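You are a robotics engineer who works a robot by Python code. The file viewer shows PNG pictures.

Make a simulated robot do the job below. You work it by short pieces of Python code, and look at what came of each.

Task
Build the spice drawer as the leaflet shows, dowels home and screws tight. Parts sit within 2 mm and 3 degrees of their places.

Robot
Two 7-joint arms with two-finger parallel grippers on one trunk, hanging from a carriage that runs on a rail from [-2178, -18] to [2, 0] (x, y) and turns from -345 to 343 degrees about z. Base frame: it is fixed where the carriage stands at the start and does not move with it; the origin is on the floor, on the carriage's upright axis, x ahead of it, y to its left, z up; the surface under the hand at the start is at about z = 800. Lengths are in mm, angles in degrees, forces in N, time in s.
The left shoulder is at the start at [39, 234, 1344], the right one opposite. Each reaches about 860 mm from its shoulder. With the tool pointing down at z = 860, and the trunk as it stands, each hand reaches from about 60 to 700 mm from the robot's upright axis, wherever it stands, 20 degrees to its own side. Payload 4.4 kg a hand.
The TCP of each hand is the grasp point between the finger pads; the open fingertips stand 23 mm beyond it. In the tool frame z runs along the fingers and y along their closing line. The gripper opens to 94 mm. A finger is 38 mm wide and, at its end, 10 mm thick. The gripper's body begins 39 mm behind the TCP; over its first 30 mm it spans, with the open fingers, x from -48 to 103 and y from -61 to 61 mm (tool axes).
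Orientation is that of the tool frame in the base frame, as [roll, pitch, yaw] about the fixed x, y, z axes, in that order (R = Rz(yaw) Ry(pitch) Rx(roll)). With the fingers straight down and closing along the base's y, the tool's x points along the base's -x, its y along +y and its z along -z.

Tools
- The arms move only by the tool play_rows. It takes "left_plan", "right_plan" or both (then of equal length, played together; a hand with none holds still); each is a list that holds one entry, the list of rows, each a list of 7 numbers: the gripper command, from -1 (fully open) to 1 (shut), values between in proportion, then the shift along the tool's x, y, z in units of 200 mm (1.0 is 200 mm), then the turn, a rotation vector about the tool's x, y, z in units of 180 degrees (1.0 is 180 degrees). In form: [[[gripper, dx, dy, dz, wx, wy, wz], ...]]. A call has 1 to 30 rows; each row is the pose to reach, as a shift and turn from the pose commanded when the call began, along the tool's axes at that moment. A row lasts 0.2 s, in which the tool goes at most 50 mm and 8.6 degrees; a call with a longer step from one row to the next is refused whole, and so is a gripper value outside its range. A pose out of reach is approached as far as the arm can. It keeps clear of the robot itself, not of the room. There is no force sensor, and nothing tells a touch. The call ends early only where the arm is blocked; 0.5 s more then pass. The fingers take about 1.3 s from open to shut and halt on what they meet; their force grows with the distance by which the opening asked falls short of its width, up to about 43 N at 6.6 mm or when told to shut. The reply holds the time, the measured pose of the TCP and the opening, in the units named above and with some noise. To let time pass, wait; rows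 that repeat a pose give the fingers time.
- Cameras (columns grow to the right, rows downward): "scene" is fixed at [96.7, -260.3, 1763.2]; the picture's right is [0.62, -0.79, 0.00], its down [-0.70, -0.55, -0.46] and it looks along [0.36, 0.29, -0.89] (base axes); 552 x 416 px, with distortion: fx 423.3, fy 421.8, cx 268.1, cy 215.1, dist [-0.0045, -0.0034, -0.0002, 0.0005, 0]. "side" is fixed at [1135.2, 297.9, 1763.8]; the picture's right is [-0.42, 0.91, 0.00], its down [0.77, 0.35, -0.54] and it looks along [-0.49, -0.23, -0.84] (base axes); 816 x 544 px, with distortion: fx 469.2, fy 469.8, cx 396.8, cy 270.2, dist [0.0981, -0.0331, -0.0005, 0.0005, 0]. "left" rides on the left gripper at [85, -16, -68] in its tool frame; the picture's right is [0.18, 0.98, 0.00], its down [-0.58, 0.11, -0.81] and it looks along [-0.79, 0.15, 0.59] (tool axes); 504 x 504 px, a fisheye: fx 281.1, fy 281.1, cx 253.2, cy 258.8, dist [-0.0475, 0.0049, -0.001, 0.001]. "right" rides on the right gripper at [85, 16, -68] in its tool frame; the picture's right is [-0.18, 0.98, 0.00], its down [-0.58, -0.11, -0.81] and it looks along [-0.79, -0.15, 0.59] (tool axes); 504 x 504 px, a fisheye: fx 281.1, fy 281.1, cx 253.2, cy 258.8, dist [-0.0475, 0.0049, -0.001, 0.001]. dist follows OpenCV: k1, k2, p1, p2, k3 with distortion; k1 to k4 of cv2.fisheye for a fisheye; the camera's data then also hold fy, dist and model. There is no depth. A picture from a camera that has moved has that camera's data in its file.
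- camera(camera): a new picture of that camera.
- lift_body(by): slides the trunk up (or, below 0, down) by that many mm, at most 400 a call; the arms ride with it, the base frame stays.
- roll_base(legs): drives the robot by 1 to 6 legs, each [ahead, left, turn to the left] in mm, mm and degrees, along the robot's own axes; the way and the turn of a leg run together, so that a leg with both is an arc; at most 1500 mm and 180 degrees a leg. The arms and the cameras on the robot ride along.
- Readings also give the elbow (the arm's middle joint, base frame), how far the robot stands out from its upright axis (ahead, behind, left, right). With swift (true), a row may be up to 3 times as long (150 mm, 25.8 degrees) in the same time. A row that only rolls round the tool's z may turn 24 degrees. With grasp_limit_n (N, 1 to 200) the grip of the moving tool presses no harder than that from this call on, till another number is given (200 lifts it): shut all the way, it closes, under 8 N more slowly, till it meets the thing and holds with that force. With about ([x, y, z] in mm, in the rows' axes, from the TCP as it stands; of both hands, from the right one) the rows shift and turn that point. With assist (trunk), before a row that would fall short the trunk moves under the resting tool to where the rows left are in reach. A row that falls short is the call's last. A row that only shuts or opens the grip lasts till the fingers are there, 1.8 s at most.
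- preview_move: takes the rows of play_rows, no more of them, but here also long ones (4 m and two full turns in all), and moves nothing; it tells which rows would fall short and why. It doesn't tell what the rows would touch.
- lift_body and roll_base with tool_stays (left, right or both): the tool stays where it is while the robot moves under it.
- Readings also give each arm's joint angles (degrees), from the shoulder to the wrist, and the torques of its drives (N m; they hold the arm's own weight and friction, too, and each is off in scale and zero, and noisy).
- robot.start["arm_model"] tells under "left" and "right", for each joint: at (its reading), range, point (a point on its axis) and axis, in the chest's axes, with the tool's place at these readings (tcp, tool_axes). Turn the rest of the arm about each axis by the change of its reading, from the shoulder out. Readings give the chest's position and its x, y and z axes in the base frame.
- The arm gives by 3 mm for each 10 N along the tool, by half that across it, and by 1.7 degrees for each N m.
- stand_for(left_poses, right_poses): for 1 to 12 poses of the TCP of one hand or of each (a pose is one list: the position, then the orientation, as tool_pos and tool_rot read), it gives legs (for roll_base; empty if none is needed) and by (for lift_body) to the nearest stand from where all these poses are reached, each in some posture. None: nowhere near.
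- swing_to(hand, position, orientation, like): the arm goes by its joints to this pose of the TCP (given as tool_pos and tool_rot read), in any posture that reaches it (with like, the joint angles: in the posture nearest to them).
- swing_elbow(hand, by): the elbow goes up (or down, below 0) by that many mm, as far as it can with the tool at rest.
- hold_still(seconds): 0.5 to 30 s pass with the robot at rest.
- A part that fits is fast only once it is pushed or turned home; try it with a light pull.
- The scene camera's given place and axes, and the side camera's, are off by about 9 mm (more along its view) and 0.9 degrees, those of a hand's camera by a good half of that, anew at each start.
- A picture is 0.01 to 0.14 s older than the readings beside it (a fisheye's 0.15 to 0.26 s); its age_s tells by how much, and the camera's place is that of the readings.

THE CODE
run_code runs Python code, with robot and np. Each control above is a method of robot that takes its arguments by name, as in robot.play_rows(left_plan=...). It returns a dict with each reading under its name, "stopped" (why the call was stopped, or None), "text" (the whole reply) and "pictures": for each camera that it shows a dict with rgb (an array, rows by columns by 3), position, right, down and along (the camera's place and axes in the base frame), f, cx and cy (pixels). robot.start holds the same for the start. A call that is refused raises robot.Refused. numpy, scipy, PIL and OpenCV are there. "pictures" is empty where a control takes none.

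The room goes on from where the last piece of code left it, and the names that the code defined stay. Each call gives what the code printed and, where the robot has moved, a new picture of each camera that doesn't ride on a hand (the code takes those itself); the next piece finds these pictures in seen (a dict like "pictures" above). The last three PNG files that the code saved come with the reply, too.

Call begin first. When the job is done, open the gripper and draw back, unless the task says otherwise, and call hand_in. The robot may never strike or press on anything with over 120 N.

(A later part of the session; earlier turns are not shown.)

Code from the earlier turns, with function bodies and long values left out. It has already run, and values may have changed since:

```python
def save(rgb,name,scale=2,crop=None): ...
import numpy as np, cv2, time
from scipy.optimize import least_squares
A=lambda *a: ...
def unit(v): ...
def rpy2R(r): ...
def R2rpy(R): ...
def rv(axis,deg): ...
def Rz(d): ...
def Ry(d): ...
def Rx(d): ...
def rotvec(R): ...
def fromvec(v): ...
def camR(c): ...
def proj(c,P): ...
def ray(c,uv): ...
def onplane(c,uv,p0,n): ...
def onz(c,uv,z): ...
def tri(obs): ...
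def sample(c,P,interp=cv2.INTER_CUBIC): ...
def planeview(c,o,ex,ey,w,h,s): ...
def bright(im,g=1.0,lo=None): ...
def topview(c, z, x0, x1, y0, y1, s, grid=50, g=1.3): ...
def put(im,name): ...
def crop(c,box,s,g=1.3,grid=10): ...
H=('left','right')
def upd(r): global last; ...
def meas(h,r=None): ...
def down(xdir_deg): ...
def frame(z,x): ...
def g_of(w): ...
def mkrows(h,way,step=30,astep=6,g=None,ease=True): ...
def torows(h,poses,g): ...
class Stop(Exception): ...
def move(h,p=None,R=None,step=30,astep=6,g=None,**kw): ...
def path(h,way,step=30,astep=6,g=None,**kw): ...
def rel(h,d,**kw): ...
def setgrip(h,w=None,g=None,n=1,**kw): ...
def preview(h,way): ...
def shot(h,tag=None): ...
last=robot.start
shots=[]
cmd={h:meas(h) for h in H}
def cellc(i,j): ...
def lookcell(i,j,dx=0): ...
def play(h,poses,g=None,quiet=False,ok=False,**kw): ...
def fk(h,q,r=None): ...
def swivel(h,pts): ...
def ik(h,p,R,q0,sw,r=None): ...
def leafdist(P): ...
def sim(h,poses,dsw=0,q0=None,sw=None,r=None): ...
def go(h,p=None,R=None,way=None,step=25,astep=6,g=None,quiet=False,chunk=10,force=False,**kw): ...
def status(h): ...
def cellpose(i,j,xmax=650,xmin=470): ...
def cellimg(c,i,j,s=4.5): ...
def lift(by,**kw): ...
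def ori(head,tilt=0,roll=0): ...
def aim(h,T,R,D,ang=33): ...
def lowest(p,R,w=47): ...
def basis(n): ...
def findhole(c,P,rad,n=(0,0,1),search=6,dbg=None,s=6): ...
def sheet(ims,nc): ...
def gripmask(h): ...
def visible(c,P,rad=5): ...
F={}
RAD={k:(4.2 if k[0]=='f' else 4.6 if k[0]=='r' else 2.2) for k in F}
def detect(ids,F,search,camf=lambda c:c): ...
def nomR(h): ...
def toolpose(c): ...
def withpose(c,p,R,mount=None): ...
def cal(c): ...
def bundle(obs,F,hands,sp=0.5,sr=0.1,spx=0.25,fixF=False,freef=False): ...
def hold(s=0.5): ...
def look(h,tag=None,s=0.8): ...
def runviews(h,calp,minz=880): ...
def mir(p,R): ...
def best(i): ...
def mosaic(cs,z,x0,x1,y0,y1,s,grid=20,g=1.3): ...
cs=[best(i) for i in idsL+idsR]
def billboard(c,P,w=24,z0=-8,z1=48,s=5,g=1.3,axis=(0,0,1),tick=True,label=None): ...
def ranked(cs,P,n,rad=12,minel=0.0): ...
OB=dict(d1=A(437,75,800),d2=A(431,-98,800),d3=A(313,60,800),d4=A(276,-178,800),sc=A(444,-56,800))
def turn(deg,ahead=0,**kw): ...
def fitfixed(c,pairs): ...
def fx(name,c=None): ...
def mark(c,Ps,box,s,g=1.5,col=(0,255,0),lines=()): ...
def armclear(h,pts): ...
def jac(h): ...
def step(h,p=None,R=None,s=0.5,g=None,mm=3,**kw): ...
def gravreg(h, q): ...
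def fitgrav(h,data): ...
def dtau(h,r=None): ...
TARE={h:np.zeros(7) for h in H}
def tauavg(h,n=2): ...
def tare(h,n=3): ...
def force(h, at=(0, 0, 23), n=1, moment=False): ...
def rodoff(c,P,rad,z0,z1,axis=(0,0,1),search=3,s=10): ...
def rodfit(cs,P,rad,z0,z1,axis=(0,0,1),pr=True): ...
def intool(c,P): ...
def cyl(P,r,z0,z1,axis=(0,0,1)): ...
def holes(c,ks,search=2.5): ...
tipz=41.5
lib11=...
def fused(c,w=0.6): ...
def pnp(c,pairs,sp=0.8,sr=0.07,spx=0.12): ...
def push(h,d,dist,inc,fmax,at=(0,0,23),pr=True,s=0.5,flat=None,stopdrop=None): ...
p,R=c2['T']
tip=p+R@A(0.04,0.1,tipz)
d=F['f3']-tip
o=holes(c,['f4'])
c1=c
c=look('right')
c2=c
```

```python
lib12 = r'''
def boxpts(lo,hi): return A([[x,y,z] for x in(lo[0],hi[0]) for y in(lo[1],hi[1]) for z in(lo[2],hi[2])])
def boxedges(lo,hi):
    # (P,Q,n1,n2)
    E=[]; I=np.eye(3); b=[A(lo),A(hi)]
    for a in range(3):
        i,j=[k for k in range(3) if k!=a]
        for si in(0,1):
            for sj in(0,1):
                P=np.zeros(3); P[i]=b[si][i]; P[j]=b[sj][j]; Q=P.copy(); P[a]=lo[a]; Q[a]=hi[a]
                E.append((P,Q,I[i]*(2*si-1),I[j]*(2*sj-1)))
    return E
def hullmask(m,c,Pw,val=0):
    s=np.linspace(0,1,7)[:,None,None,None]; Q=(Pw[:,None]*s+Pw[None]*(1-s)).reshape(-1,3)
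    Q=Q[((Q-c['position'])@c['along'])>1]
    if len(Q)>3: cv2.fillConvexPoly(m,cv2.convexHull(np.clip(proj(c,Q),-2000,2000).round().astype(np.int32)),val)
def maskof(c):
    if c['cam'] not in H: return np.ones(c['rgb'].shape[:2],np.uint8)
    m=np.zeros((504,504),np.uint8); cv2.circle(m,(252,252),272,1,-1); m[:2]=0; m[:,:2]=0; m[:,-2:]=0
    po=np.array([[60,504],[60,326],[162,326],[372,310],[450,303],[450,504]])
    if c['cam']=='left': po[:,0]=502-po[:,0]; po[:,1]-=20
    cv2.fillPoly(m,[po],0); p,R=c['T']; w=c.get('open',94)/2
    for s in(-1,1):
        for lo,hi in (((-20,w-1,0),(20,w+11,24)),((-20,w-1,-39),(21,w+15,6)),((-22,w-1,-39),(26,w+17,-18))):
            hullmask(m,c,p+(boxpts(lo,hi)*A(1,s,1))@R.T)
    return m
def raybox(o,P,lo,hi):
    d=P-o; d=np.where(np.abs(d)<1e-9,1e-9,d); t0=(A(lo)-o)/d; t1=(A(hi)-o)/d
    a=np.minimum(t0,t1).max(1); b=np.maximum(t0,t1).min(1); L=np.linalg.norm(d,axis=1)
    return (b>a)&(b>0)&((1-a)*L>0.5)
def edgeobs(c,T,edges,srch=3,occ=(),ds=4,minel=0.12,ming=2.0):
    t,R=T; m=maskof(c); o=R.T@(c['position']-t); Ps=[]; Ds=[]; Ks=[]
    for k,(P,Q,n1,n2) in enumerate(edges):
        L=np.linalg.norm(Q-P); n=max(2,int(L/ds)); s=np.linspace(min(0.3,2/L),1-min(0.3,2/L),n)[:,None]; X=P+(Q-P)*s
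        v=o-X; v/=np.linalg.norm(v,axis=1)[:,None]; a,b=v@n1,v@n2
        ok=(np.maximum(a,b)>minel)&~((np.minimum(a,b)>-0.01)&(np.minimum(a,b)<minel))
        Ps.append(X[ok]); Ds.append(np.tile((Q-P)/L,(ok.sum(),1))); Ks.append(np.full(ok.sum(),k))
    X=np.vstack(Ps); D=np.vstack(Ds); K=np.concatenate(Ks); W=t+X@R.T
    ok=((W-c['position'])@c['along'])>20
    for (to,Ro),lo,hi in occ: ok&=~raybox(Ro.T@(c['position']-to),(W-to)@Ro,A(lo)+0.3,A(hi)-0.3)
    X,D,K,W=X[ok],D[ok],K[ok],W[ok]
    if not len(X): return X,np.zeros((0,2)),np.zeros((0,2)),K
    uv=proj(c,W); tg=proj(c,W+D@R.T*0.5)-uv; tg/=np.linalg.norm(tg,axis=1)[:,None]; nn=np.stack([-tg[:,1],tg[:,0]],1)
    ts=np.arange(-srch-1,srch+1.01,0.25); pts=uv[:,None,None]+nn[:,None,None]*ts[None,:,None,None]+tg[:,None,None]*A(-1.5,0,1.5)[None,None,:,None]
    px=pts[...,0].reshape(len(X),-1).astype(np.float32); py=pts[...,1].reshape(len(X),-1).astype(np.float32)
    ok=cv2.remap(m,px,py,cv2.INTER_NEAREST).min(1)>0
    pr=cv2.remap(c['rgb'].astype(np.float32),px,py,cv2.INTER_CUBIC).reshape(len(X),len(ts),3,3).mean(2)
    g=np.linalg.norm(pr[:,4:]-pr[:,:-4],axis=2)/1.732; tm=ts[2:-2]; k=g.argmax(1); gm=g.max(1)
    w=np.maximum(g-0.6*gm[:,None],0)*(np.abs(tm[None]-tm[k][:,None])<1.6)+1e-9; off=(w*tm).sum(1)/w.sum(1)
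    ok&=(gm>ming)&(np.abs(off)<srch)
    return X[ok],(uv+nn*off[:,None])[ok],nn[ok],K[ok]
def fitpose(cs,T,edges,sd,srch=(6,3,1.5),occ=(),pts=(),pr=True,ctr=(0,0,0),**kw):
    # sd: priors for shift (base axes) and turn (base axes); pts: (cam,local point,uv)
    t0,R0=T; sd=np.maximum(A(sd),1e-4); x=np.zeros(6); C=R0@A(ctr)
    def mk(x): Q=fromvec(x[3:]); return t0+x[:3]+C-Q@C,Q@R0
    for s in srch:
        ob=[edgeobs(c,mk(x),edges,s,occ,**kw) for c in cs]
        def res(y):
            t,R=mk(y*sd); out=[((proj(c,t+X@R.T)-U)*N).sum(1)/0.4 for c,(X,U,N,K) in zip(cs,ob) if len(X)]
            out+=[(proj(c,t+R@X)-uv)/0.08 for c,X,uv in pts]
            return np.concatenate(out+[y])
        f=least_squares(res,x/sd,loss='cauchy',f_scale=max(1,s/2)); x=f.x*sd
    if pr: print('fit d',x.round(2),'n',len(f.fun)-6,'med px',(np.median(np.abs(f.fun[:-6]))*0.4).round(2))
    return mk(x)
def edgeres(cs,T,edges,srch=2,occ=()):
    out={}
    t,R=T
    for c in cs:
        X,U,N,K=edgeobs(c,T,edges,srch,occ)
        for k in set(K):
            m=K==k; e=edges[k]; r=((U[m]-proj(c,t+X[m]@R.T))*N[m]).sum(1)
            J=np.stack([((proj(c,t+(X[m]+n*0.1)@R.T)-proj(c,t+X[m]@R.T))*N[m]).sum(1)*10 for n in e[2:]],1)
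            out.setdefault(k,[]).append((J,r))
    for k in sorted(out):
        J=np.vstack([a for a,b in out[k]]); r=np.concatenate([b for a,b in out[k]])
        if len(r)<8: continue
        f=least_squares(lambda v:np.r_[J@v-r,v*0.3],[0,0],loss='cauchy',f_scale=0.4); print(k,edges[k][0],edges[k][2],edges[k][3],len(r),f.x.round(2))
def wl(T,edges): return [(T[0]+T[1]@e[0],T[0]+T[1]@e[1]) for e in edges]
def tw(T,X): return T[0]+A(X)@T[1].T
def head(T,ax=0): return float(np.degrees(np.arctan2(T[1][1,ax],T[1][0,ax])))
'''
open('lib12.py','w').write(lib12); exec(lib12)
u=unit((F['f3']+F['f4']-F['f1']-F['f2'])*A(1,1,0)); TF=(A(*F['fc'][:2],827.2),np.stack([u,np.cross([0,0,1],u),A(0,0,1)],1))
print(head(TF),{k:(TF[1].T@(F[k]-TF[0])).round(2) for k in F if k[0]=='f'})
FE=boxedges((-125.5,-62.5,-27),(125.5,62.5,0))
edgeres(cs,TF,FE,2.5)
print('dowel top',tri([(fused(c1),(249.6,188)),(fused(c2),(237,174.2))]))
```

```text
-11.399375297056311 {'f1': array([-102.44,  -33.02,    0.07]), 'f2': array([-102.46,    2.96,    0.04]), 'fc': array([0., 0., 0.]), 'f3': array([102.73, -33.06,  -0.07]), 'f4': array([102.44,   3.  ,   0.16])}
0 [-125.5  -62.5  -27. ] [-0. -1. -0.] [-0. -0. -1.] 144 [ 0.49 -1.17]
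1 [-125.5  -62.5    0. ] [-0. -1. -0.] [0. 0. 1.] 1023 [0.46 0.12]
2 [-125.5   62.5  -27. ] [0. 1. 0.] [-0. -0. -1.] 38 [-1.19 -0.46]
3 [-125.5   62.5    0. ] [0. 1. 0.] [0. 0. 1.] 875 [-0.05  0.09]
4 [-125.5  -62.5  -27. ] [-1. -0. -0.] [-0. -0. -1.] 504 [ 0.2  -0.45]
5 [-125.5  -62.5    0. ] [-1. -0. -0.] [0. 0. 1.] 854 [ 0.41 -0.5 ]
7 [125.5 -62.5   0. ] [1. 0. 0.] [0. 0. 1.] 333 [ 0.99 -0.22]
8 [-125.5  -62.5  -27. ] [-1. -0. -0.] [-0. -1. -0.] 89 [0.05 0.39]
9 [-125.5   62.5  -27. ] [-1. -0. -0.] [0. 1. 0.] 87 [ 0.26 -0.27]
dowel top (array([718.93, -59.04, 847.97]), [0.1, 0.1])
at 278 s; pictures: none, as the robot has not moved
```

```python
FL=dict(f1=A(-102.5,-33,0),f2=A(-102.5,3,0),f3=A(102.5,-33,0),f4=A(102.5,3,0),fc=A(0,0,0))
FLO,FHI=A(-126,-63,-27),A(126,63,0); FE=boxedges(FLO,FHI)
def fitfront(cs,T,ks,search=3,sd=(5,5,0.01,0.01,0.01,2),occ=(),pr=True):
    pts=[]
    for c in cs:
        m=maskof(c)
        for k in ks:
            P=tw(T,FL[k]); uv=proj(c,P+A([[0,0,0],[6,0,0],[-6,0,0],[0,6,0],[0,-6,0]])).round().astype(int)
            if (uv<0).any() or (uv>503).any() or not m[uv[:,1],uv[:,0]].all(): continue
            o=findhole(c,P,RAD[k],n=T[1][:,2],search=search)
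            if o['rms']<0.35 and o['score']>0.15 and abs(o['r']-RAD[k])<0.6: pts.append((c,FL[k],o['uv']))
    if pr: print('holes',len(pts),end=' ')
    return fitpose(cs,T,FE,sd,pts=pts,occ=occ,pr=pr)
TF=(TF[0]+A(-11,0,0),TF[1]); TF=fitfront([fused(c1),fused(c2)],TF,['f4','fc']); print(TF[0],head(TF),tw(TF,FL['f3']))
P=tw(TF,FL['f3']); setgrip('right',g=1,quiet=True)
go('right',P+A(0,0,22+20.8+3),down(180),step=10); tare('right')
log=push('right',(0,0,-1),24,1.5,33)
```

```text
holes 1 fit d [ 1.72  1.8  -0.   -0.49  0.   -1.2 ] n 183 med px 0.21
[626.45  -4.15 827.2 ] -12.597245849274953 [719.29 -58.71 827.65]
R [719.9 -58.2 873. ] err [ 0.6  0.5 -0.5] rerr [ 0.   0.1 -0.1] open 0.0 q [ 34  57 -58  63  72 -62  47] sw 92 elb [ 503 -245 1194]
  1.5 cmd [719.3 -58.7 872. ] err [-0.6  0.7 -0.2] rot [0.1 0.1 0.1] F [-0.1  0.  -0. ]
  3.0 cmd [719.3 -58.7 870.5] err [1.2 1.1 0.1] rot [0.1 0.1 0.1] F [-0.1  0.1  0.3]
  4.5 cmd [719.3 -58.7 869. ] err [ 0.6 -0.1 -0.2] rot [0.1 0.1 0.1] F [-1.2  0.1  2.6]
  6.0 cmd [719.3 -58.7 867.5] err [ 0.6 -0.1  1.3] rot [0.1 0.1 0.1] F [-2.2 -0.1  5. ]
  7.5 cmd [719.3 -58.7 866. ] err [ 0.9 -0.1  2.7] rot [0.1 0.2 0.1] F [-4.3 -0.5 10.2]
  9.0 cmd [719.3 -58.7 864.5] err [1.6 0.5 3.8] rot [ 0.1  0.1 -0. ] F [-3.2 -0.5 11.9]
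 10.5 cmd [719.3 -58.7 863. ] err [ 2.2 -0.7  6.8] rot [ 0.1  0.1 -0. ] F [-4.8 -1.7 16.9]
 12.0 cmd [719.3 -58.7 861.5] err [ 2.9 -0.8  7.5] rot [-0.  0.  0.] F [-4.2 -2.9 18.6]
 13.5 cmd [719.3 -58.7 860. ] err [ 3.  -0.9  8.8] rot [ 0.1  0.1 -0. ] F [-4.8 -2.9 20.8]
 15.0 cmd [719.3 -58.7 858.5] err [ 3.2 -3.2  9.6] rot [ 0.1  0.1 -0. ] F [-5.2 -3.1 21.9]
 16.5 cmd [719.3 -58.7 857. ] err [ 3.3 -3.3 10.8] rot [ 0.1  0.1 -0. ] F [-6.7 -3.5 25. ]
 18.0 cmd [719.3 -58.7 855.5] err [ 3.3 -3.3 12.3] rot [ 0.2  0.2 -0. ] F [-8.5 -3.6 29.1]
 19.5 cmd [719.3 -58.7 854. ] err [ 3.5 -3.2 13.8] rot [ 0.2  0.2 -0. ] F [-8.6 -3.6 29.8]
 21.0 cmd [719.3 -58.7 852.5] err [ 4.1 -1.1 14.8] rot [ 0.1  0.4 -0. ] F [-10.4  -3.9  34.8]
at 296 s; pictures: scene, side
```

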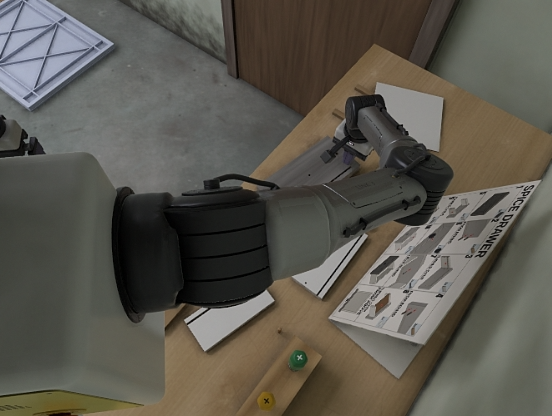

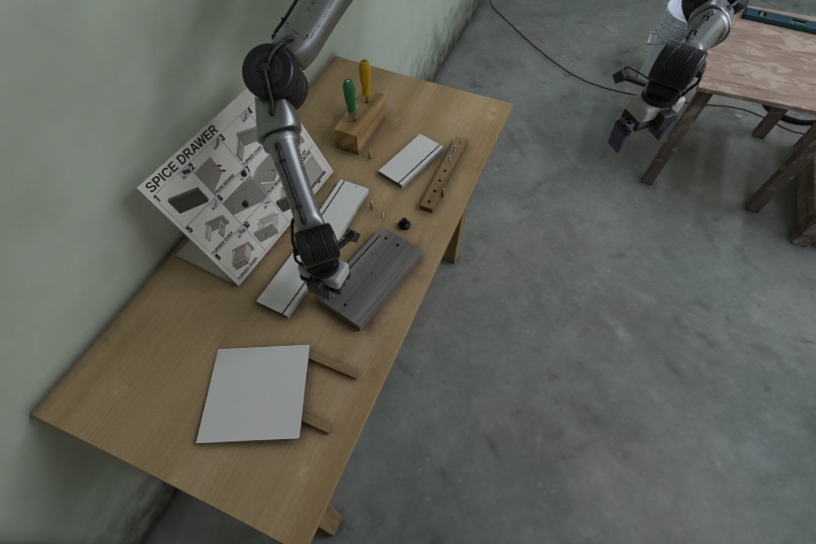

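```python
print(last['chest position'],last['chest axes'],last['right_joint angles'],dtau('right')-TARE['right'],force('right',moment=True))
p_l=fk('right',last['right_joint angles'])[0]; print('fk loaded',p_l)
go('right',P+A(0,0,22+20.8+8),step=3); hold(); print(last['chest position'],last['chest axes'],last['right_joint angles'],fk('right',last['right_joint angles'])[0])
src=lib12[lib12.index('def fitpose'):lib12.index('def edgeres')].replace("f=least_squares(res,x/sd,loss='cauchy',f_scale=max(1,s/2)); x=f.x*sd",
"""fs=max(1,s/2)
        def rob(y):
            r=res(y); a=r[:-6]; return np.r_[np.sign(a)*fs*np.sqrt(np.log1p((a/fs)**2)),r[-6:]]
        f=least_squares(rob,x/sd,diff_step=None,max_nfev=25); x=f.x*sd""")
open('lib13.py','w').write(src); exec(src)
setgrip('right',60,quiet=True)
go('right',(722,-50,880),down(180)); c1=look('right')
go('right',(722,-42,880),down(250)); c2=look('right')
TF=(TF[0],Rz(head(TF))); TF=fitfront([fused(c1),fused(c2)],TF,['f4','fc']); print(TF[0],head(TF),tw(TF,FL['f3']))
def dowelview(cs,T,k,s=8):
    return np.hstack([billboard(c,tw(T,FL[k]),20,-6,30,s,1.6)[0] for c in cs])
def refix(c,T,ks):
    T2=fitfront([c],T,ks,sd=(.7,.7,.7,.07,.07,.07),pr=False); Q=T[1]@T2[1].T; p,R=c['T']
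    return withpose(c,T[0]+Q@(p-T2[0]),Q@R)
put(dowelview([refix(fused(c),TF,['f4','fc']) for c in (c1,c2)],TF,'f3',14),'a.png')
```

```text
[-1.0, -0.8, 1372.4] [[0.705, 0.7092, 0.0002], [-0.7092, 0.705, -0.0015], [-0.0012, 0.0009, 1.0]] [34.1, 55.7, -57.5, 60.8, 72.5, -62.1, 45.6] [-9.65 -7.64 -5.8  -3.07 -0.77  1.87  0.06] [-9.08 -3.25 34.02 -0.13  0.25  0.06]
fk loaded [722.07 -59.77 867.05]
R [720.2 -58.5 878.1] err [ 0.9  0.2 -0.4] rerr [0.  0.  0.1] open 0.0 q [ 34  57 -57  64  72 -63  48] sw 92 elb [ 503 -252 1196]
[-1.9, 0.8, 1374.6] [[0.705, 0.7092, 0.0], [-0.7092, 0.705, 0.0], [0.0, 0.0, 1.0]] [34.0, 57.2, -57.2, 63.8, 71.9, -63.2, 47.5] [718.85 -57.79 879.8 ]
R [722.  -50.7 880. ] err [ 0.  -0.7  0. ] rerr [-0.   0.1  0.1] open 59.3 q [ 35  56 -57  63  72 -64  47] sw 90 elb [ 507 -241 1193]
R [722.8 -41.3 880.2] err [0.8 0.7 0.2] rerr [-0.   0.   0.2] open 59.3 q [ 38  56 -63  62  74 -62 -22] sw 93 elb [ 513 -234 1197]
holes 2 fit d [ 1.94  1.39 -0.01 -0.    0.    0.97] n 216 med px 0.12
[628.39  -2.76 827.19] -11.62618314382683 [722.14 -55.74 827.19]
at 305 s; pictures: scene, side, a.png
```

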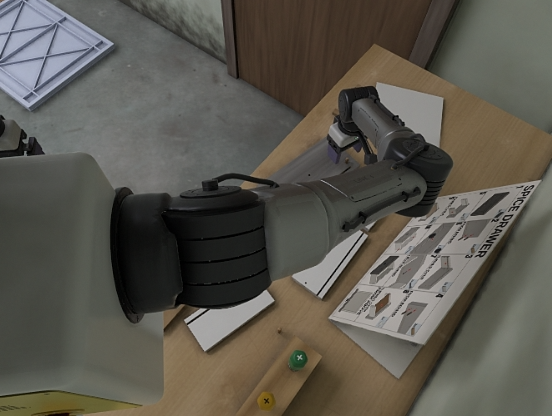

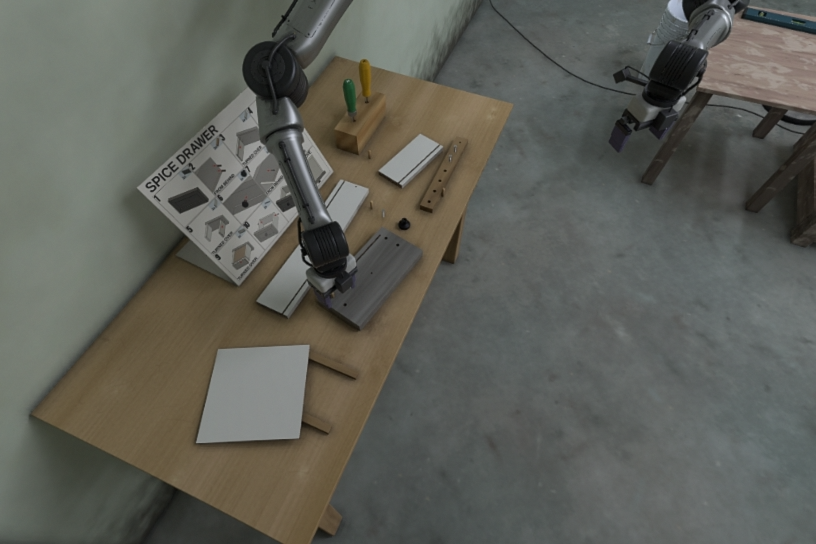

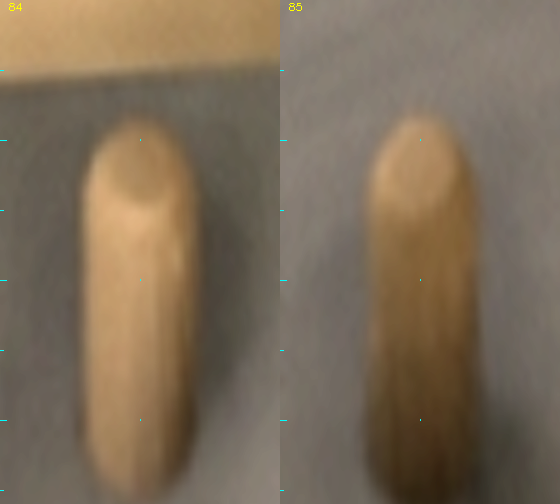

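```python
lib14 = r'''
def press(h,d,dist,inc,fmax,at=(0,0,23),k=0.2,pr=True,s=0.5,zstop=None,hook=None):
    # push along d, and give way sideways to the estimated side force
    d=unit(d); t=0; log=[]; f=force(h,at)
    while t<dist-1e-6:
        dt=min(inc,dist-t); t+=dt; lat=f-(f@d)*d; L=np.linalg.norm(lat); lat=lat*(max(L-0.7,0)/max(L,1e-6))*k
        if np.linalg.norm(lat)>1.2: lat*=1.2/np.linalg.norm(lat)
        e,w=step(h,cmd[h][0]+d*dt+lat,s=s); f=force(h,at); fa=-f@d; pm=meas(h)[0]; log.append((t,fa,f,pm))
        if pr: print('%4.1f'%t,'cmd',cmd[h][0].round(1),'at',pm,'F',f.round(1),hook() if hook else '')
        if fa>fmax or (zstop is not None and pm@d>zstop): break
    return log
'''
open('lib14.py','w').write(lib14); exec(lib14)
P=tw(TF,FL['f3']); go('right',P+A(0,0,55),down(180),quiet=True); setgrip('right',g=1,quiet=True)
go('right',P+A(0,0,22+18.5+1),down(180),step=5); tare('right')
def hk():
    c=cal(shot('right')); shots.pop(); o=findhole(c,tw(TF,FL['f4']),4,search=4); return 'f4 v %.2f'%o['uv'][1]
log=press('right',(0,0,-1),26,2,52,hook=hk)
go('right',P+A(0,0,50),step=3)
```

```text
R [722.1 -55.9 868.6] err [-0.  -0.2 -0.1] rerr [ 0.  -0.1  0.2] open 0.0 q [ 34  55 -57  61  72 -62  46] sw 91 elb [ 501 -238 1188]
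 2.0 cmd [722.1 -55.7 866.7] at [722.7 -54.7 868.9] F [-1.2 -0.2  2.9] f4 v 189.07
 4.0 cmd [722.  -55.8 864.7] at [722.8 -54.4 869. ] F [-2.9  0.2  7.6] f4 v 189.15
 6.0 cmd [721.6 -55.7 862.7] at [723.6 -55.7 867.7] F [-2.9 -0.3 11.6] f4 v 190.51
 8.0 cmd [721.2 -55.8 860.7] at [723.5 -55.7 867.6] F [-3.2 -0.5 15.4] f4 v 189.05
10.0 cmd [720.7 -55.8 858.7] at [723.6 -55.7 867.5] F [-5.3 -0.9 19.5] f4 v 189.13
12.0 cmd [719.7 -56.  856.7] at [723.5 -55.7 867.5] F [-5.9 -0.4 25. ] f4 v 189.17
14.0 cmd [718.7 -56.1 854.7] at [723.5 -55.7 867.4] F [-5.3 -0.5 28.1] f4 v 189.13
16.0 cmd [717.8 -56.2 852.7] at [723.5 -55.7 867.4] F [-6.  -1.6 31.9] f4 v 189.31
18.0 cmd [716.7 -56.4 850.7] at [723.5 -55.8 867.4] F [-5.  -0.4 36.5] f4 v 189.03
20.0 cmd [715.9 -56.5 848.7] at [723.5 -55.7 867.3] F [-5.6 -1.4 40.1] f4 v 188.98
22.0 cmd [714.9 -56.7 846.7] at [723.5 -55.8 867.3] F [-6.3 -0.8 44.3] f4 v 188.95
24.0 cmd [713.8 -56.9 844.7] at [723.5 -55.8 867.3] F [-5.6 -1.1 48. ] f4 v 188.94
26.0 cmd [712.8 -57.1 842.7] at [723.5 -55.8 867.3] F [-6.1 -0.5 51.7] f4 v 188.60
R [722.4 -55.5 877.7] err [0.3 0.2 0.5] rerr [ 0.1 -0.1  0.2] open 0.0 q [ 34  56 -56  62  71 -64  47] sw 90 elb [ 502 -246 1193]
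at 328 s; pictures: scene, side
```

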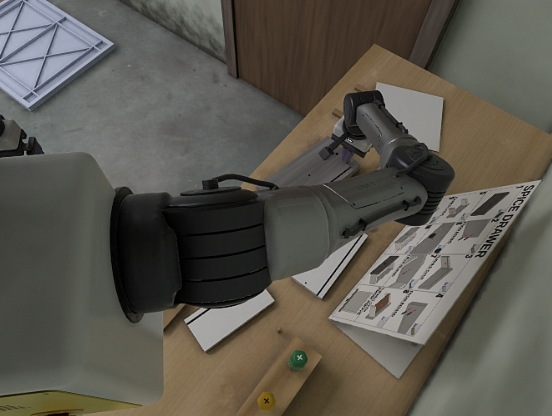

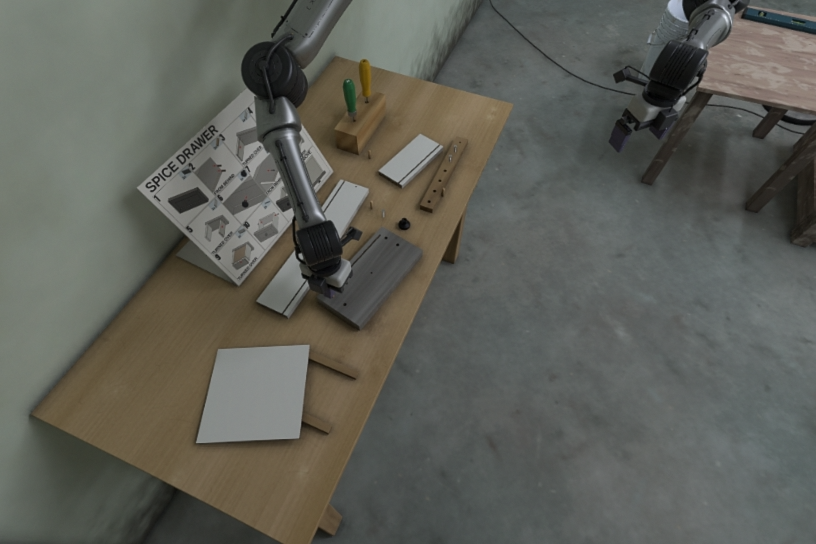

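```python
lib15 = r'''
def pickdowel(h,P,hd,zg=841.5,via=None):
    setgrip(h,24,quiet=True)
    go(h,way=(via or [])+[(A(P[0],P[1],900),down(hd))],quiet=True)
    go(h,(P[0],P[1],864),step=10,quiet=True); c=fused(look(h)); ims=[]
    o=findhole(c,A(P[0],P[1],830),2.75,search=2.5); d=o['P']-c['T'][0]; print('top',o['P'],round(o['r'],2),round(o['rms'],2),round(float(o['score']),2),'d',d)
    ims.append(mark(c,[o['P']],(205,140,305,260),4,1.8))
    if not(abs(o['r']-2.75)<0.5 and o['rms']<0.45 and np.linalg.norm(d[:2])<3.5): put(np.hstack(ims),'a.png'); raise Stop('dowel not found')
    p=cmd[h][0]+A(d[0],d[1],0); p[2]=zg+3; tare(h,1)
    go(h,p,step=6,quiet=True); step(h,A(p[0],p[1],zg)); c=fused(look(h,s=0.5)); f=force(h)
    o=findhole(c,A(*c['T'][0][:2],830),2.75,search=2); q=intool(c,o['P']); print('in tool',q,'F',f)
    if abs(q[1])>0.7: step(h,cmd[h][0]+cmd[h][1][:,1]*q[1])
    ims.append(mark(c,[o['P']],(205,140,305,260),4,1.8))
    setgrip(h,g=1,grasp_limit_n=30,quiet=True); setgrip(h,g=1,grasp_limit_n=200,quiet=True)
    rel(h,(0,0,20),step=5,quiet=True); rel(h,(0,0,50),step=15,quiet=True); c=look(h); print('open',last[h+'_opening'])
    ims.append(mark(c,[tw(c['T'],(q[0],0,q[2])),tw(c['T'],(q[0],0,q[2]+30))],(205,140,305,260),4,1.8)); put(np.hstack(ims),'a.png')
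    return A(q[0],0,q[2]+30)
'''
open('lib15.py','w').write(lib15); exec(lib15)
go('right',(700,-40,910),down(180),quiet=True)
tip=pickdowel('right',OB['d3'],180,843,via=[(A(500,60,910),down(180))]); print(tip); status('right')
```

```text
top [315.64  59.23 830.  ] 2.75 0.14 0.26 d [  1.34   2.23 -33.94]
in tool [ 0.28 -0.13 12.89] F [-0.07  0.    0.66]
open 6.2
[ 0.28  0.   42.89]
R [315.9  59.4 912.3] err [ 0.6 -1.  -0.7] rerr [ 0.1 -0.2  0.1] open 6.2 q [ 20  46 -70 126  34 -88 117] sw 66 elb [ 444 -235 1114]
at 344 s; pictures: scene, side, a.png
```

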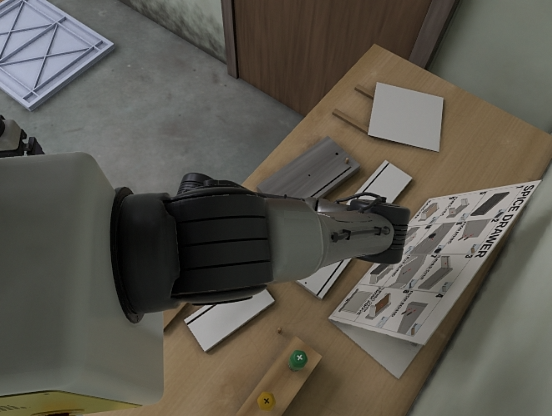

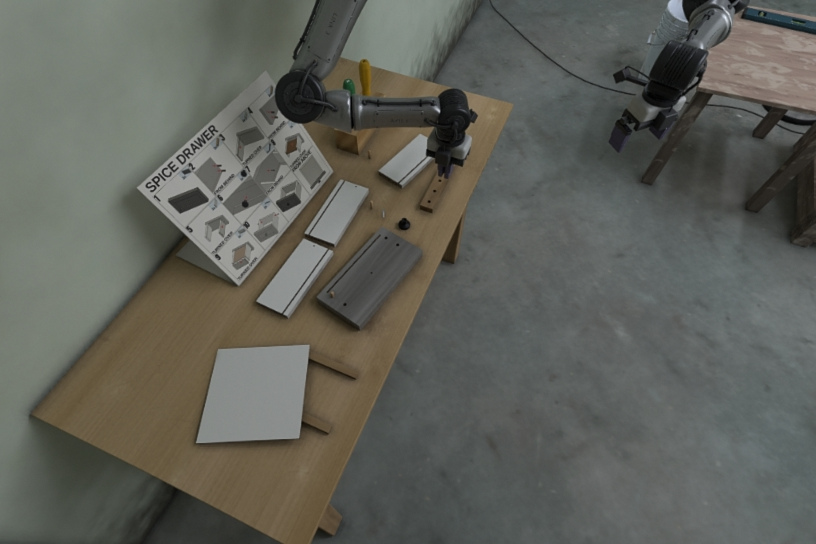

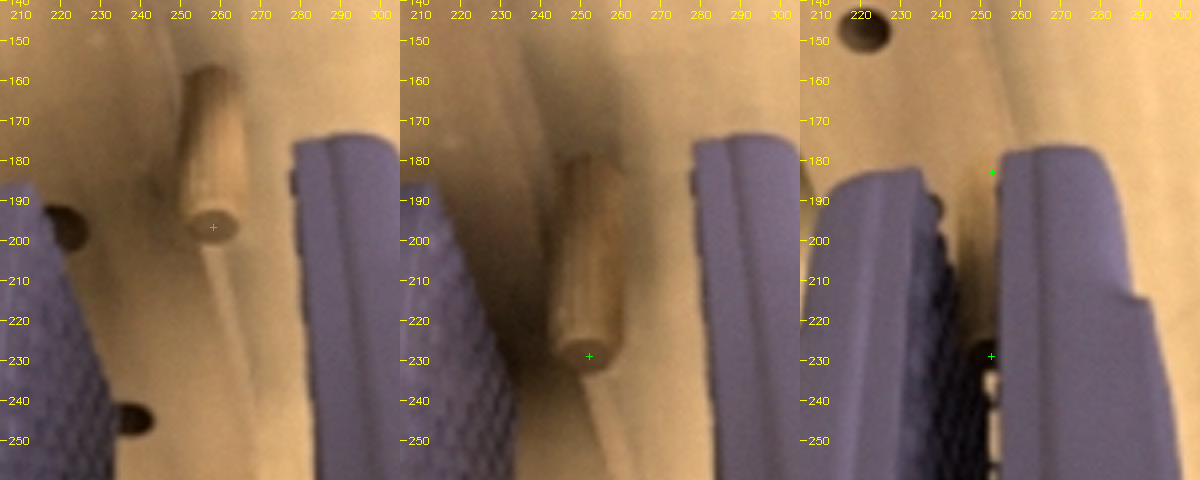

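```python
P=tw(TF,FL['f4'])
go('right',way=[(A(520,40,925),down(180)),(P+A(0,0,tip[2]+30),down(180))],quiet=True)
go('right',P+A(0,0,tip[2]+24),step=5,quiet=True); c=fused(look('right'))
TF=fitfront([c],TF,['f4','fc'],sd=(3,3,0.4,.01,.01,1)); print(TF[0],head(TF)); print(tw(TF,FL['f4'])-tw(c['T'],tip))
put(mark(c,[tw(TF,FL['f4'])],(170,130,310,250),7,1.8,lines=cyl(tw(c['T'],tip),2.75,0,0)+cyl(tw(c['T'],tip),4,1.25,1.25)+cyl(tw(c['T'],tip),2.75,30,30)),'a.png')
```

```text
holes 1 fit d [ 0.   -0.26 -0.07 -0.   -0.   -0.15] n 76 med px 0.1
[628.39  -3.02 827.12] -11.773645118637921
[ -0.09  -0.28 -23.55]
at 350 s; pictures: scene, side, a.png
```

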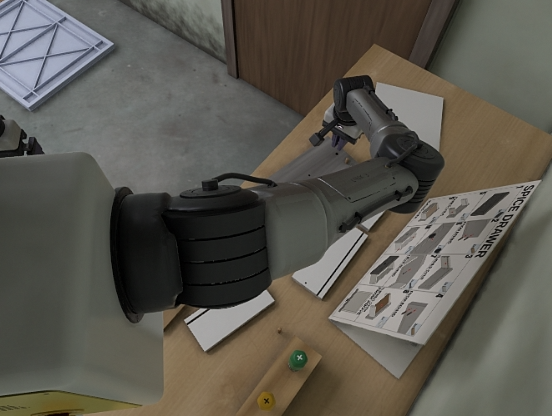

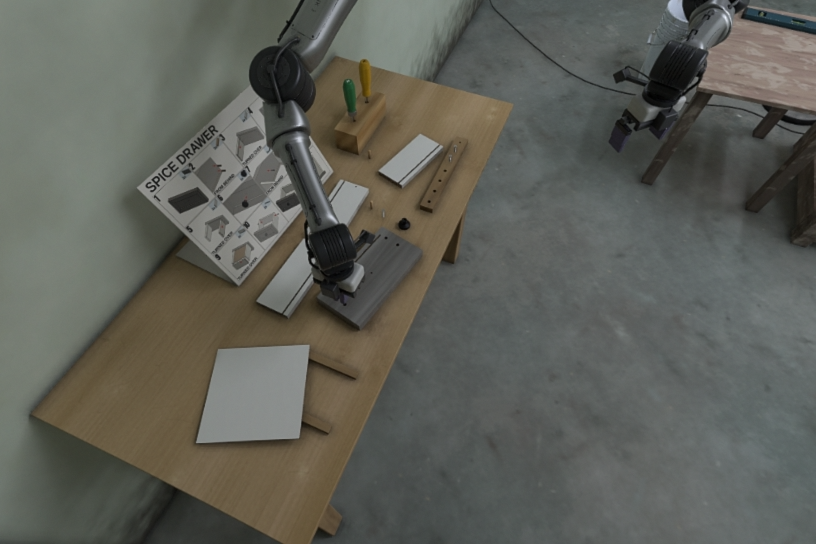

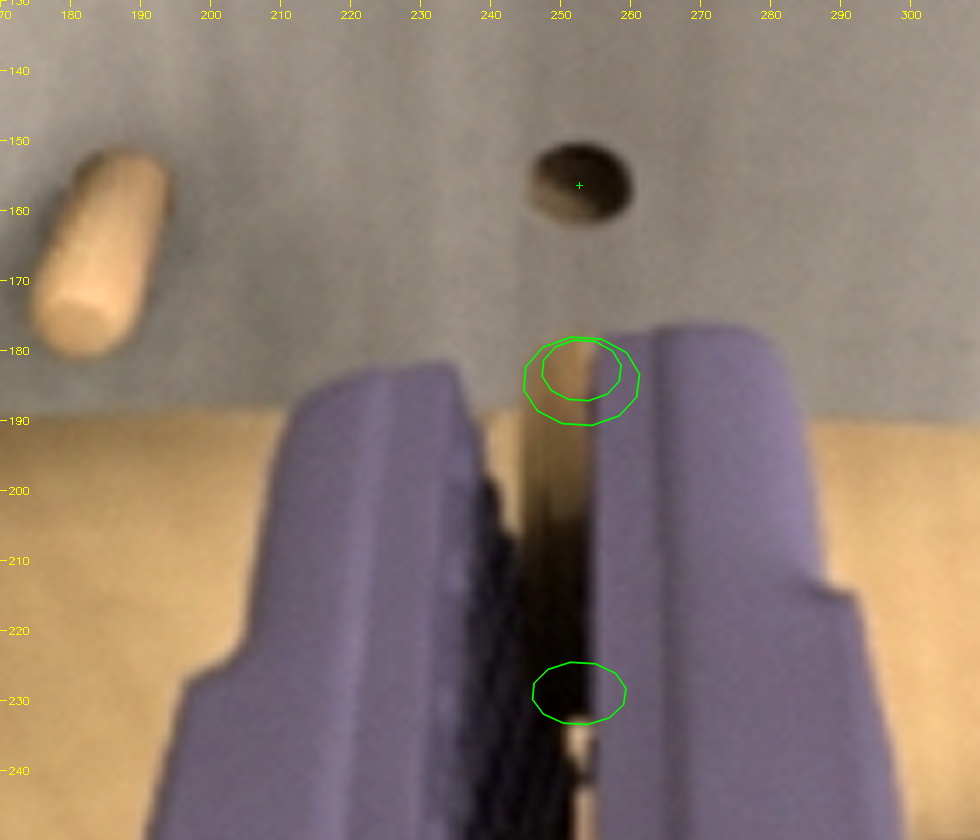

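```python
d=tw(TF,FL['f4'])-tw(c['T'],tip)
go('right',cmd['right'][0]+d+A(0,0,2),step=5,quiet=True); tare('right'); z0=cmd['right'][0][2]-2; print('surface at',z0)
log=press('right',(0,0,-1),12,1,8,tip)
c=look('right'); put(mark(c,[tw(TF,FL['f4'])],(170,130,310,250),5,1.8),'a.png')
```

```text
surface at 870.5356838135954
 1.0 cmd [729.3 -20.8 871.5] at [729.1 -19.9 871.3] F [ 0.1 -0.1  0.4] 
 2.0 cmd [729.3 -20.8 870.5] at [729.3 -19.9 869.4] F [ 0.  -0.2  0.1] 
 3.0 cmd [729.3 -20.8 869.5] at [728.8 -20.8 868.9] F [ 0.1 -0.2  0.3] 
 4.0 cmd [729.3 -20.8 868.5] at [729.2 -19.5 869. ] F [-0.1 -0.2  0.6] 
 5.0 cmd [729.3 -20.8 867.5] at [729.3 -20.6 866.6] F [ 0.  -0.2  0.6] 
 6.0 cmd [729.3 -20.8 866.5] at [729.8 -20.8 866.3] F [ 0.4 -0.5  2.2] 
 7.0 cmd [729.3 -20.8 865.5] at [729.2 -20.  865.8] F [-0.3 -0.5  2.9] 
 8.0 cmd [729.3 -20.8 864.5] at [729.2 -19.9 865.8] F [ 0.  -1.2  2.7] 
 9.0 cmd [729.3 -20.8 863.5] at [730.9 -20.8 864.3] F [-1.1 -0.9  4.7] 
10.0 cmd [729.2 -20.9 862.5] at [730.9 -20.2 863.9] F [ 0.8 -0.8  0.9] 
11.0 cmd [729.3 -21.  861.5] at [731.1 -21.2 863. ] F [-0.2 -0.3  4.4] 
12.0 cmd [729.3 -21.  860.5] at [731.1 -21.2 863. ] F [-0.5 -0.7  5.4]
at 365 s; pictures: scene, side, a.png
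```

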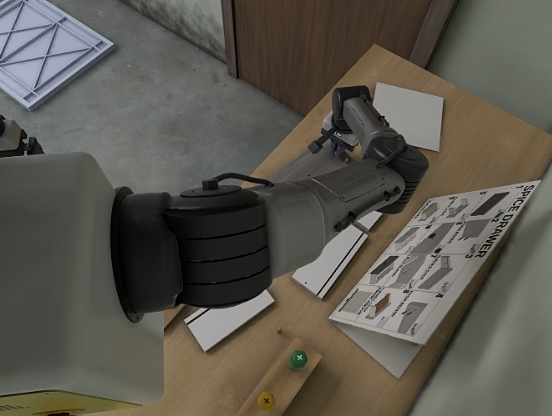

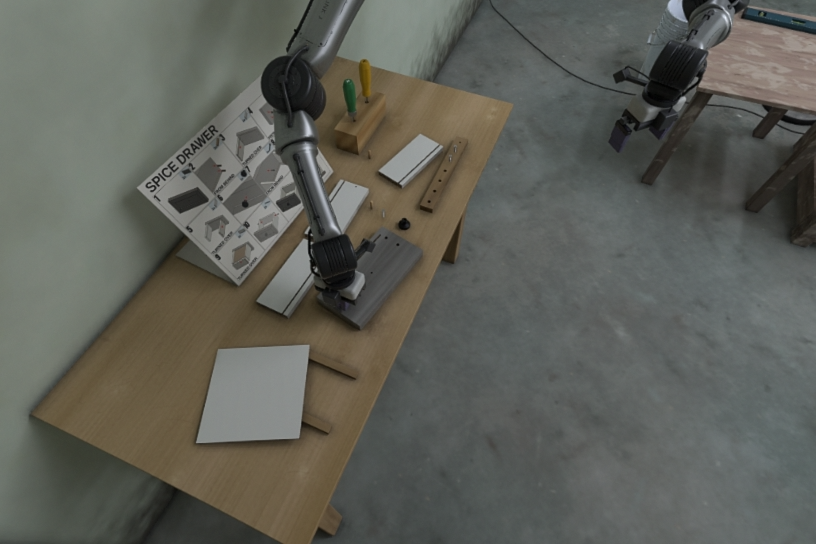

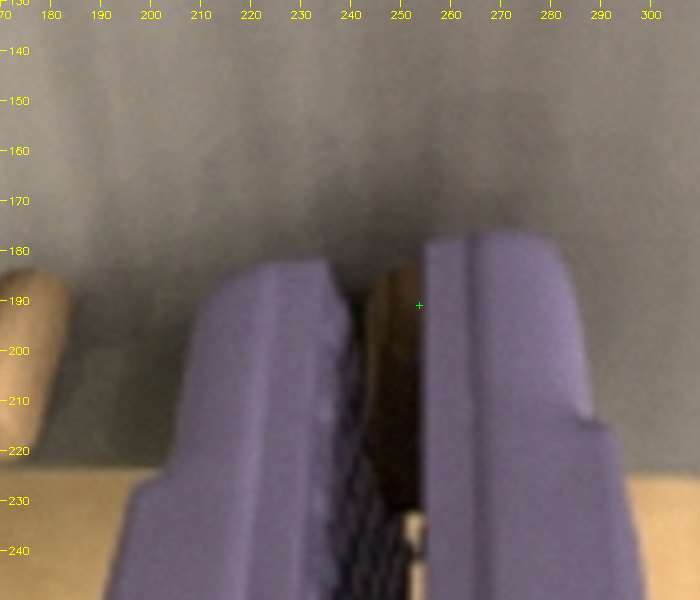

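```python
def seatdowel(h,k,hd,ks,fmax=42):
    global TF
    step(h,cmd[h][0]+A(0,0,2),s=0); setgrip(h,40,quiet=True)
    P=tw(TF,FL[k]); go(h,P+A(0,0,56),down(hd),step=6,quiet=True); c=fused(look(h))
    TF=fitfront([c],TF,ks,sd=(3,3,0.3,.01,.01,1)); P=tw(TF,FL[k]); print(TF[0],head(TF))
    a=dowelview([c],TF,k,10)
    setgrip(h,g=1,quiet=True); go(h,P+A(0,0,22+25),step=4,quiet=True); tare(h,2)
    log=press(h,(0,0,-1),34,2,fmax,k=0.3,pr=False); print([(round(l[1]),float(l[3][2])) for l in log],log[-1][2])
    go(h,P+A(0,0,56),step=4,quiet=True); setgrip(h,60,quiet=True); c=fused(look(h))
    TF=fitfront([c],TF,ks,sd=(3,3,0.3,.01,.01,1)); print(TF[0],head(TF))
    return a,c
a,c=seatdowel('right','f4',180,['fc'])
put(np.hstack([a,dowelview([c],TF,'f4',10),dowelview([c],TF,'f3',10)]),'a.png')
```

```text
holes 0 fit d [-0.73  0.28 -0.19 -0.   -0.    0.04] n 68 med px 0.09
[627.66  -2.73 826.93] -11.737814100086455
[(5, 874.2), (9, 873.5), (11, 873.1), (13, 870.4), (16, 870.6), (17, 869.5), (20, 869.7), (23, 869.2), (26, 868.2), (30, 866.6), (34, 867.7), (39, 867.7), (42, 867.4), (43, 867.5)] [-2.38 -0.8  42.61]
holes 0 fit d [-3.05  0.4  -0.15 -0.   -0.   -0.03] n 68 med px 0.1
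[624.61  -2.33 826.78] -11.76933921105488
at 390 s; pictures: scene, side, a.png
```

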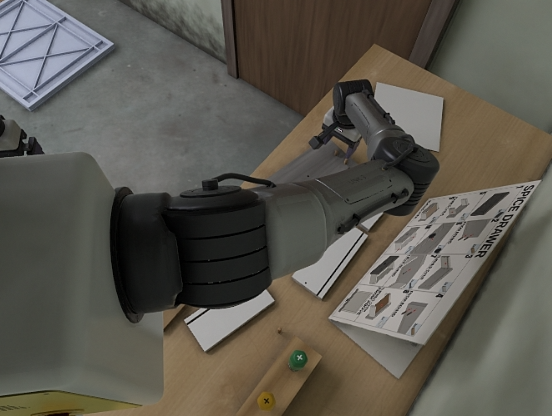

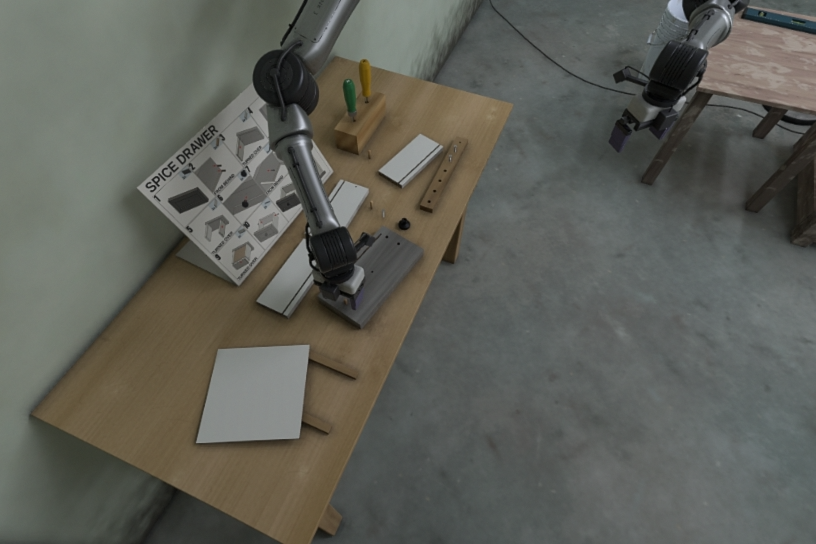

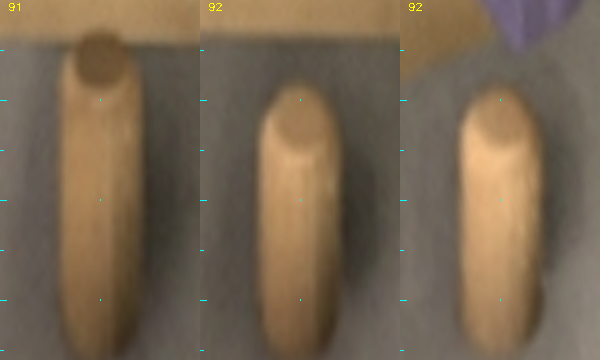

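```python
SLO,SHI=A(-7.5,-63,0),A(7.5,22,200); SE=boxedges(SLO,SHI)
def M3(a,b,c): return np.stack([A(a),A(b),A(c)],1)
Rb=Rz(-2.3)@M3((0,0,-1),(0,-1,0),(-1,0,0)); TB=(A(802.5,-174,807.5)-Rb@A(0,-20.5,0),Rb)
Ra=Rz(0.5)@M3((0,0,1),(0,1,0),(-1,0,0)); TA=(A(583.5,-171.5,807.5)-Ra@A(0,-20.5,0),Ra)
cs2=cs+[fused(cal(shots[i])) for i in (71,72,73,74)]
def near(cs,P,D): return [c for c in cs if np.linalg.norm(c['position']-P)<D]
TB=fitpose(near(cs2,A(700,-170,815),340),TB,SE,(3,3,.3,.01,.01,1),ctr=(0,-20,100)); print(tw(TB,(0,-20.5,100)),head(TB,2))
edgeres(near(cs2,A(700,-170,815),340),TB,SE,2)
TA=fitpose(near(cs2,A(480,-170,815),330),TA,SE,(3,3,.3,.01,.01,1),ctr=(0,-20,100)); print(tw(TA,(0,-20.5,100)),head(TA,2))
edgeres(near(cs2,A(480,-170,815),330),TA,SE,2)
def loc(T,P): return (A(P)-T[0])@T[1]
print(loc(TA,F['s1']),loc(TB,F['s2']))
c=cs2[-3]; put(mark(c,[],(40,0,300,200),4,1.1,lines=wl(TB,SE)),'a.png')
```

```text
fit d [-1.73  1.28  0.79 -0.   -0.01 -0.56] n 1030 med px 0.21
[ 700.86 -168.71  808.29] 177.1374255282824
0 [ -7.5 -63.    0. ] [-0. -1. -0.] [-0. -0. -1.] 14 [ 0.69 -0.22]
1 [ -7.5 -63.  200. ] [-0. -1. -0.] [0. 0. 1.] 14 [-0.06  0.86]
4 [ -7.5 -63.    0. ] [-1. -0. -0.] [-0. -0. -1.] 119 [-1.02  1.67]
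5 [ -7.5 -63.  200. ] [-1. -0. -0.] [0. 0. 1.] 64 [-0.44 -0.  ]
7 [  7.5 -63.  200. ] [1. 0. 0.] [0. 0. 1.] 64 [-0.47  0.21]
8 [ -7.5 -63.    0. ] [-1. -0. -0.] [-0. -1. -0.] 250 [0.06 0.12]
9 [-7.5 22.   0. ] [-1. -0. -0.] [0. 1. 0.] 204 [-0.83  1.02]
10 [  7.5 -63.    0. ] [1. 0. 0.] [-0. -1. -0.] 283 [-0.2   0.01]
fit d [ 0.11  0.33  0.39 -0.02 -0.01  0.13] n 2056 med px 0.13
[ 483.61 -172.04  807.89] -179.37470542269565
2 [-7.5 22.   0. ] [0. 1. 0.] [-0. -0. -1.] 40 [ 0.02 -0.31]
3 [ -7.5  22.  200. ] [0. 1. 0.] [0. 0. 1.] 26 [-0.32  0.09]
6 [  7.5 -63.    0. ] [1. 0. 0.] [-0. -0. -1.] 229 [ 0.41 -0.27]
7 [  7.5 -63.  200. ] [1. 0. 0.] [0. 0. 1.] 135 [-0.41  0.16]
9 [-7.5 22.   0. ] [-1. -0. -0.] [0. 1. 0.] 694 [ 0.   -0.05]
10 [  7.5 -63.    0. ] [1. 0. 0.] [-0. -1. -0.] 323 [0.12 0.11]
11 [ 7.5 22.   0. ] [1. 0. 0.] [0. 1. 0.] 585 [-0.12  0.05]
[  6.97 -13.38 192.65] [ -6.94 -12.65 192.17]
at 390 s; pictures: a.png
```

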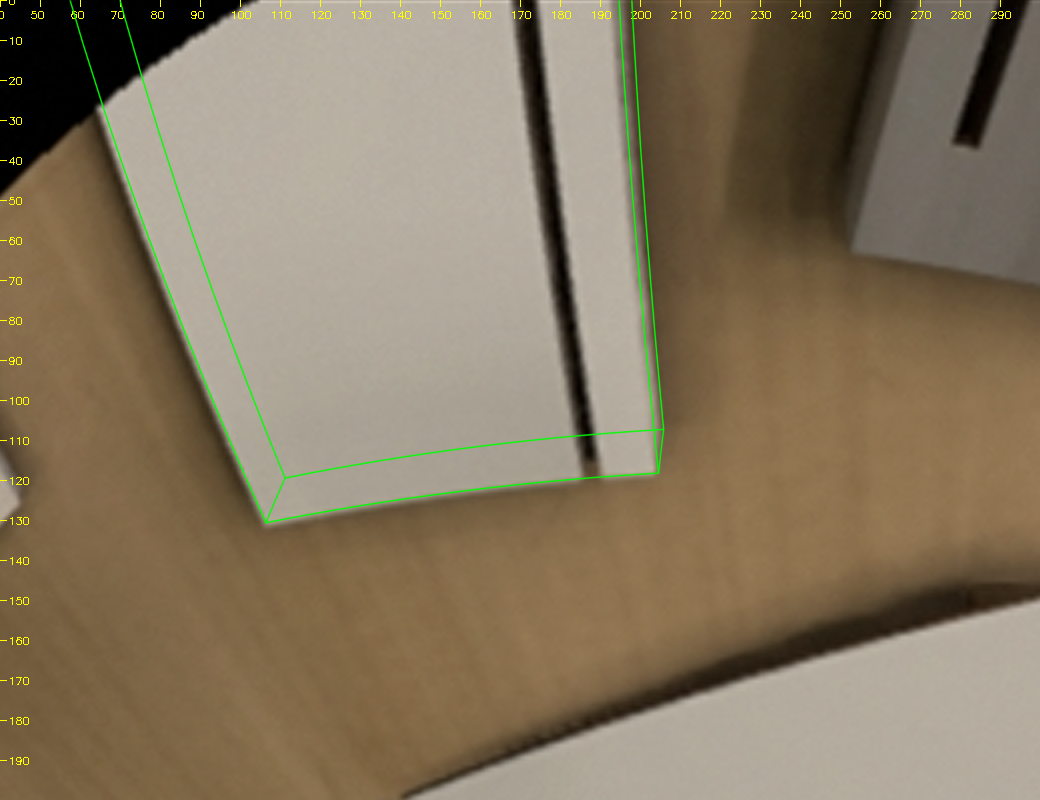

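```python
def fake(dz=0,hd=None):
    r=dict(last); r['chest position']=list(A(last['chest position'])+A(0,0,dz))
    if hd is not None: r['chest axes']=Rz(hd).T.tolist()
    return r
def simway(h,way,sw,dz=0,hd=None,q0=None,start=None):
    keep=cmd[h]
    if start: cmd[h]=start
    ps=mkrows(h,way,25,5); cmd[h]=keep
    o=sim(h,ps,0,q0,sw,fake(dz,hd)); return o
def show(o): return 'wall %d leaf %d tab %d drv %d res %.0f'%(o['wall'],o['leaf'],o['table'],o['drv'],o['res'])+' lim '+str(o['lim'].astype(int))+' q '+str(o['q'].astype(int))
def horiz(phi,up=1): a=np.radians(phi); return frame(A(np.cos(a),np.sin(a),0),A(0,0,up))
G=tw(TB,(0,-20.5,115)); hb=head(TB,2)
for dz in (0,40):
  for sw in (50,70,90):
    print(dz,sw,'pick',show(simway('right',[(A(G[0],G[1],880),down(hb)),(A(G[0],G[1],824),down(hb))],sw,dz)))
st=(A(640,-40,1010),down(hb))
for phi,mid in ((0,270),(-20,270),(30,100),(60,120),(90,130)):
  for sw in (40,65,90):
    o=simway('right',[(st[0],down(mid)),(st[0],down(phi)),(st[0],horiz(phi)),(A(640,-40,942),horiz(phi))],sw,60,start=st)
    print(phi,sw,show(o))
```

```text
0 50 pick wall 138 leaf 24 tab 121 drv 95 res 0 lim [ 65  61 135  61 123  30 136] q [  3  38   8  64  38 -77  26]
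0 70 pick wall 103 leaf 19 tab 121 drv 141 res 0 lim [ 64  71 115  61 108  39 129] q [  3  48  -9  64  52 -69  34]
0 90 pick wall 90 leaf 47 tab 121 drv 188 res 0 lim [ 69  79  89  61  93  50 123] q [  8  57 -31  64  66 -59  40]
40 50 pick wall 153 leaf 53 tab 121 drv 118 res 0 lim [ 68  60 134  52 123  36 139] q [  7  37   5  54  38 -70  22]
40 70 pick wall 122 leaf 50 tab 121 drv 159 res 0 lim [ 67  68 113  52 108  44 132] q [  7  45 -14  54  53 -63  30]
40 90 pick wall 110 leaf 77 tab 121 drv 203 res 0 lim [ 73  74  88  52  92  54 127] q [ 13  52 -36  54  67 -55  35]
0 40 wall 146 leaf 49 tab 77 drv 5 res 0 lim [ 52  44 141  36  77  14  35] q [ -9  21  -5  80 -87 -50 -63]
0 65 wall 100 leaf 24 tab 77 drv 78 res 0 lim [ 56  58 119  36  93  27  49] q [ -4  35 -28  80 -71 -67 -59]
0 90 wall 97 leaf 73 tab 77 drv 161 res 0 lim [72 69 90 36 98 30 59] q [  9  46 -57  80 -55 -82 -51]
-20 40 wall 171 leaf 60 tab 77 drv 31 res 0 lim [ 61  45 132  39  91  14  55] q [ -1  22 -15  75 -73 -75 -69]
-20 65 wall 126 leaf 59 tab 77 drv 103 res 0 lim [ 68  58 107  39 109  22  69] q [  6  35 -40  75 -55 -89 -62]
-20 90 wall 119 leaf 117 tab 77 drv 184 res 0 lim [87 66 77 39 98  9 79] q [  21   43  -70   75  -35 -101  -50]
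30 40 wall 131 leaf 43 tab 77 drv -5 res 0 lim [  47   41  131   37    7   14 -186] q [ -14   18   11   79 -157  -20  358]
30 65 wall 69 leaf 14 tab 77 drv 61 res 0 lim [  44   56  133   37   50   27 -159] q [ -14   33   -9   79 -114  -33  331]
30 90 wall 51 leaf 31 tab 77 drv 140 res 0 lim [  50   70   99   37   73   43 -154] q [ -7  47 -34  79 -91 -49 326]
60 40 wall 132 leaf 40 tab 77 drv 12 res 0 lim [ 51  44 122  43  28  14  10] q [ -9  21  20  69 136 -46  60]
60 65 wall 66 leaf 14 tab 77 drv 72 res 0 lim [ 45  57 133  43  -7  27  -4] q [-12  34   0  69 171 -40  40]
60 90 wall 39 leaf 31 tab 77 drv 144 res 0 lim [ 45  70  99  43 -48  43 -15] q [ -8  47 -24  69 208 -42  18]
90 40 wall 144 leaf 42 tab 77 drv 66 res 0 lim [ 59  52 123  45  41  14  40] q [  4  29  18  47 123 -82  63]
90 65 wall 84 leaf 26 tab 77 drv 123 res 0 lim [ 54  61 133  45  16  27  27] q [  3  38  -5  47 148 -74  55]
90 90 wall 60 leaf 59 tab 77 drv 168 res 0 lim [ 56  69  99  45 -10  43  17] q [  6  46 -31  47 174 -71  45]
at 390 s; pictures: none, as the robot has not moved
```

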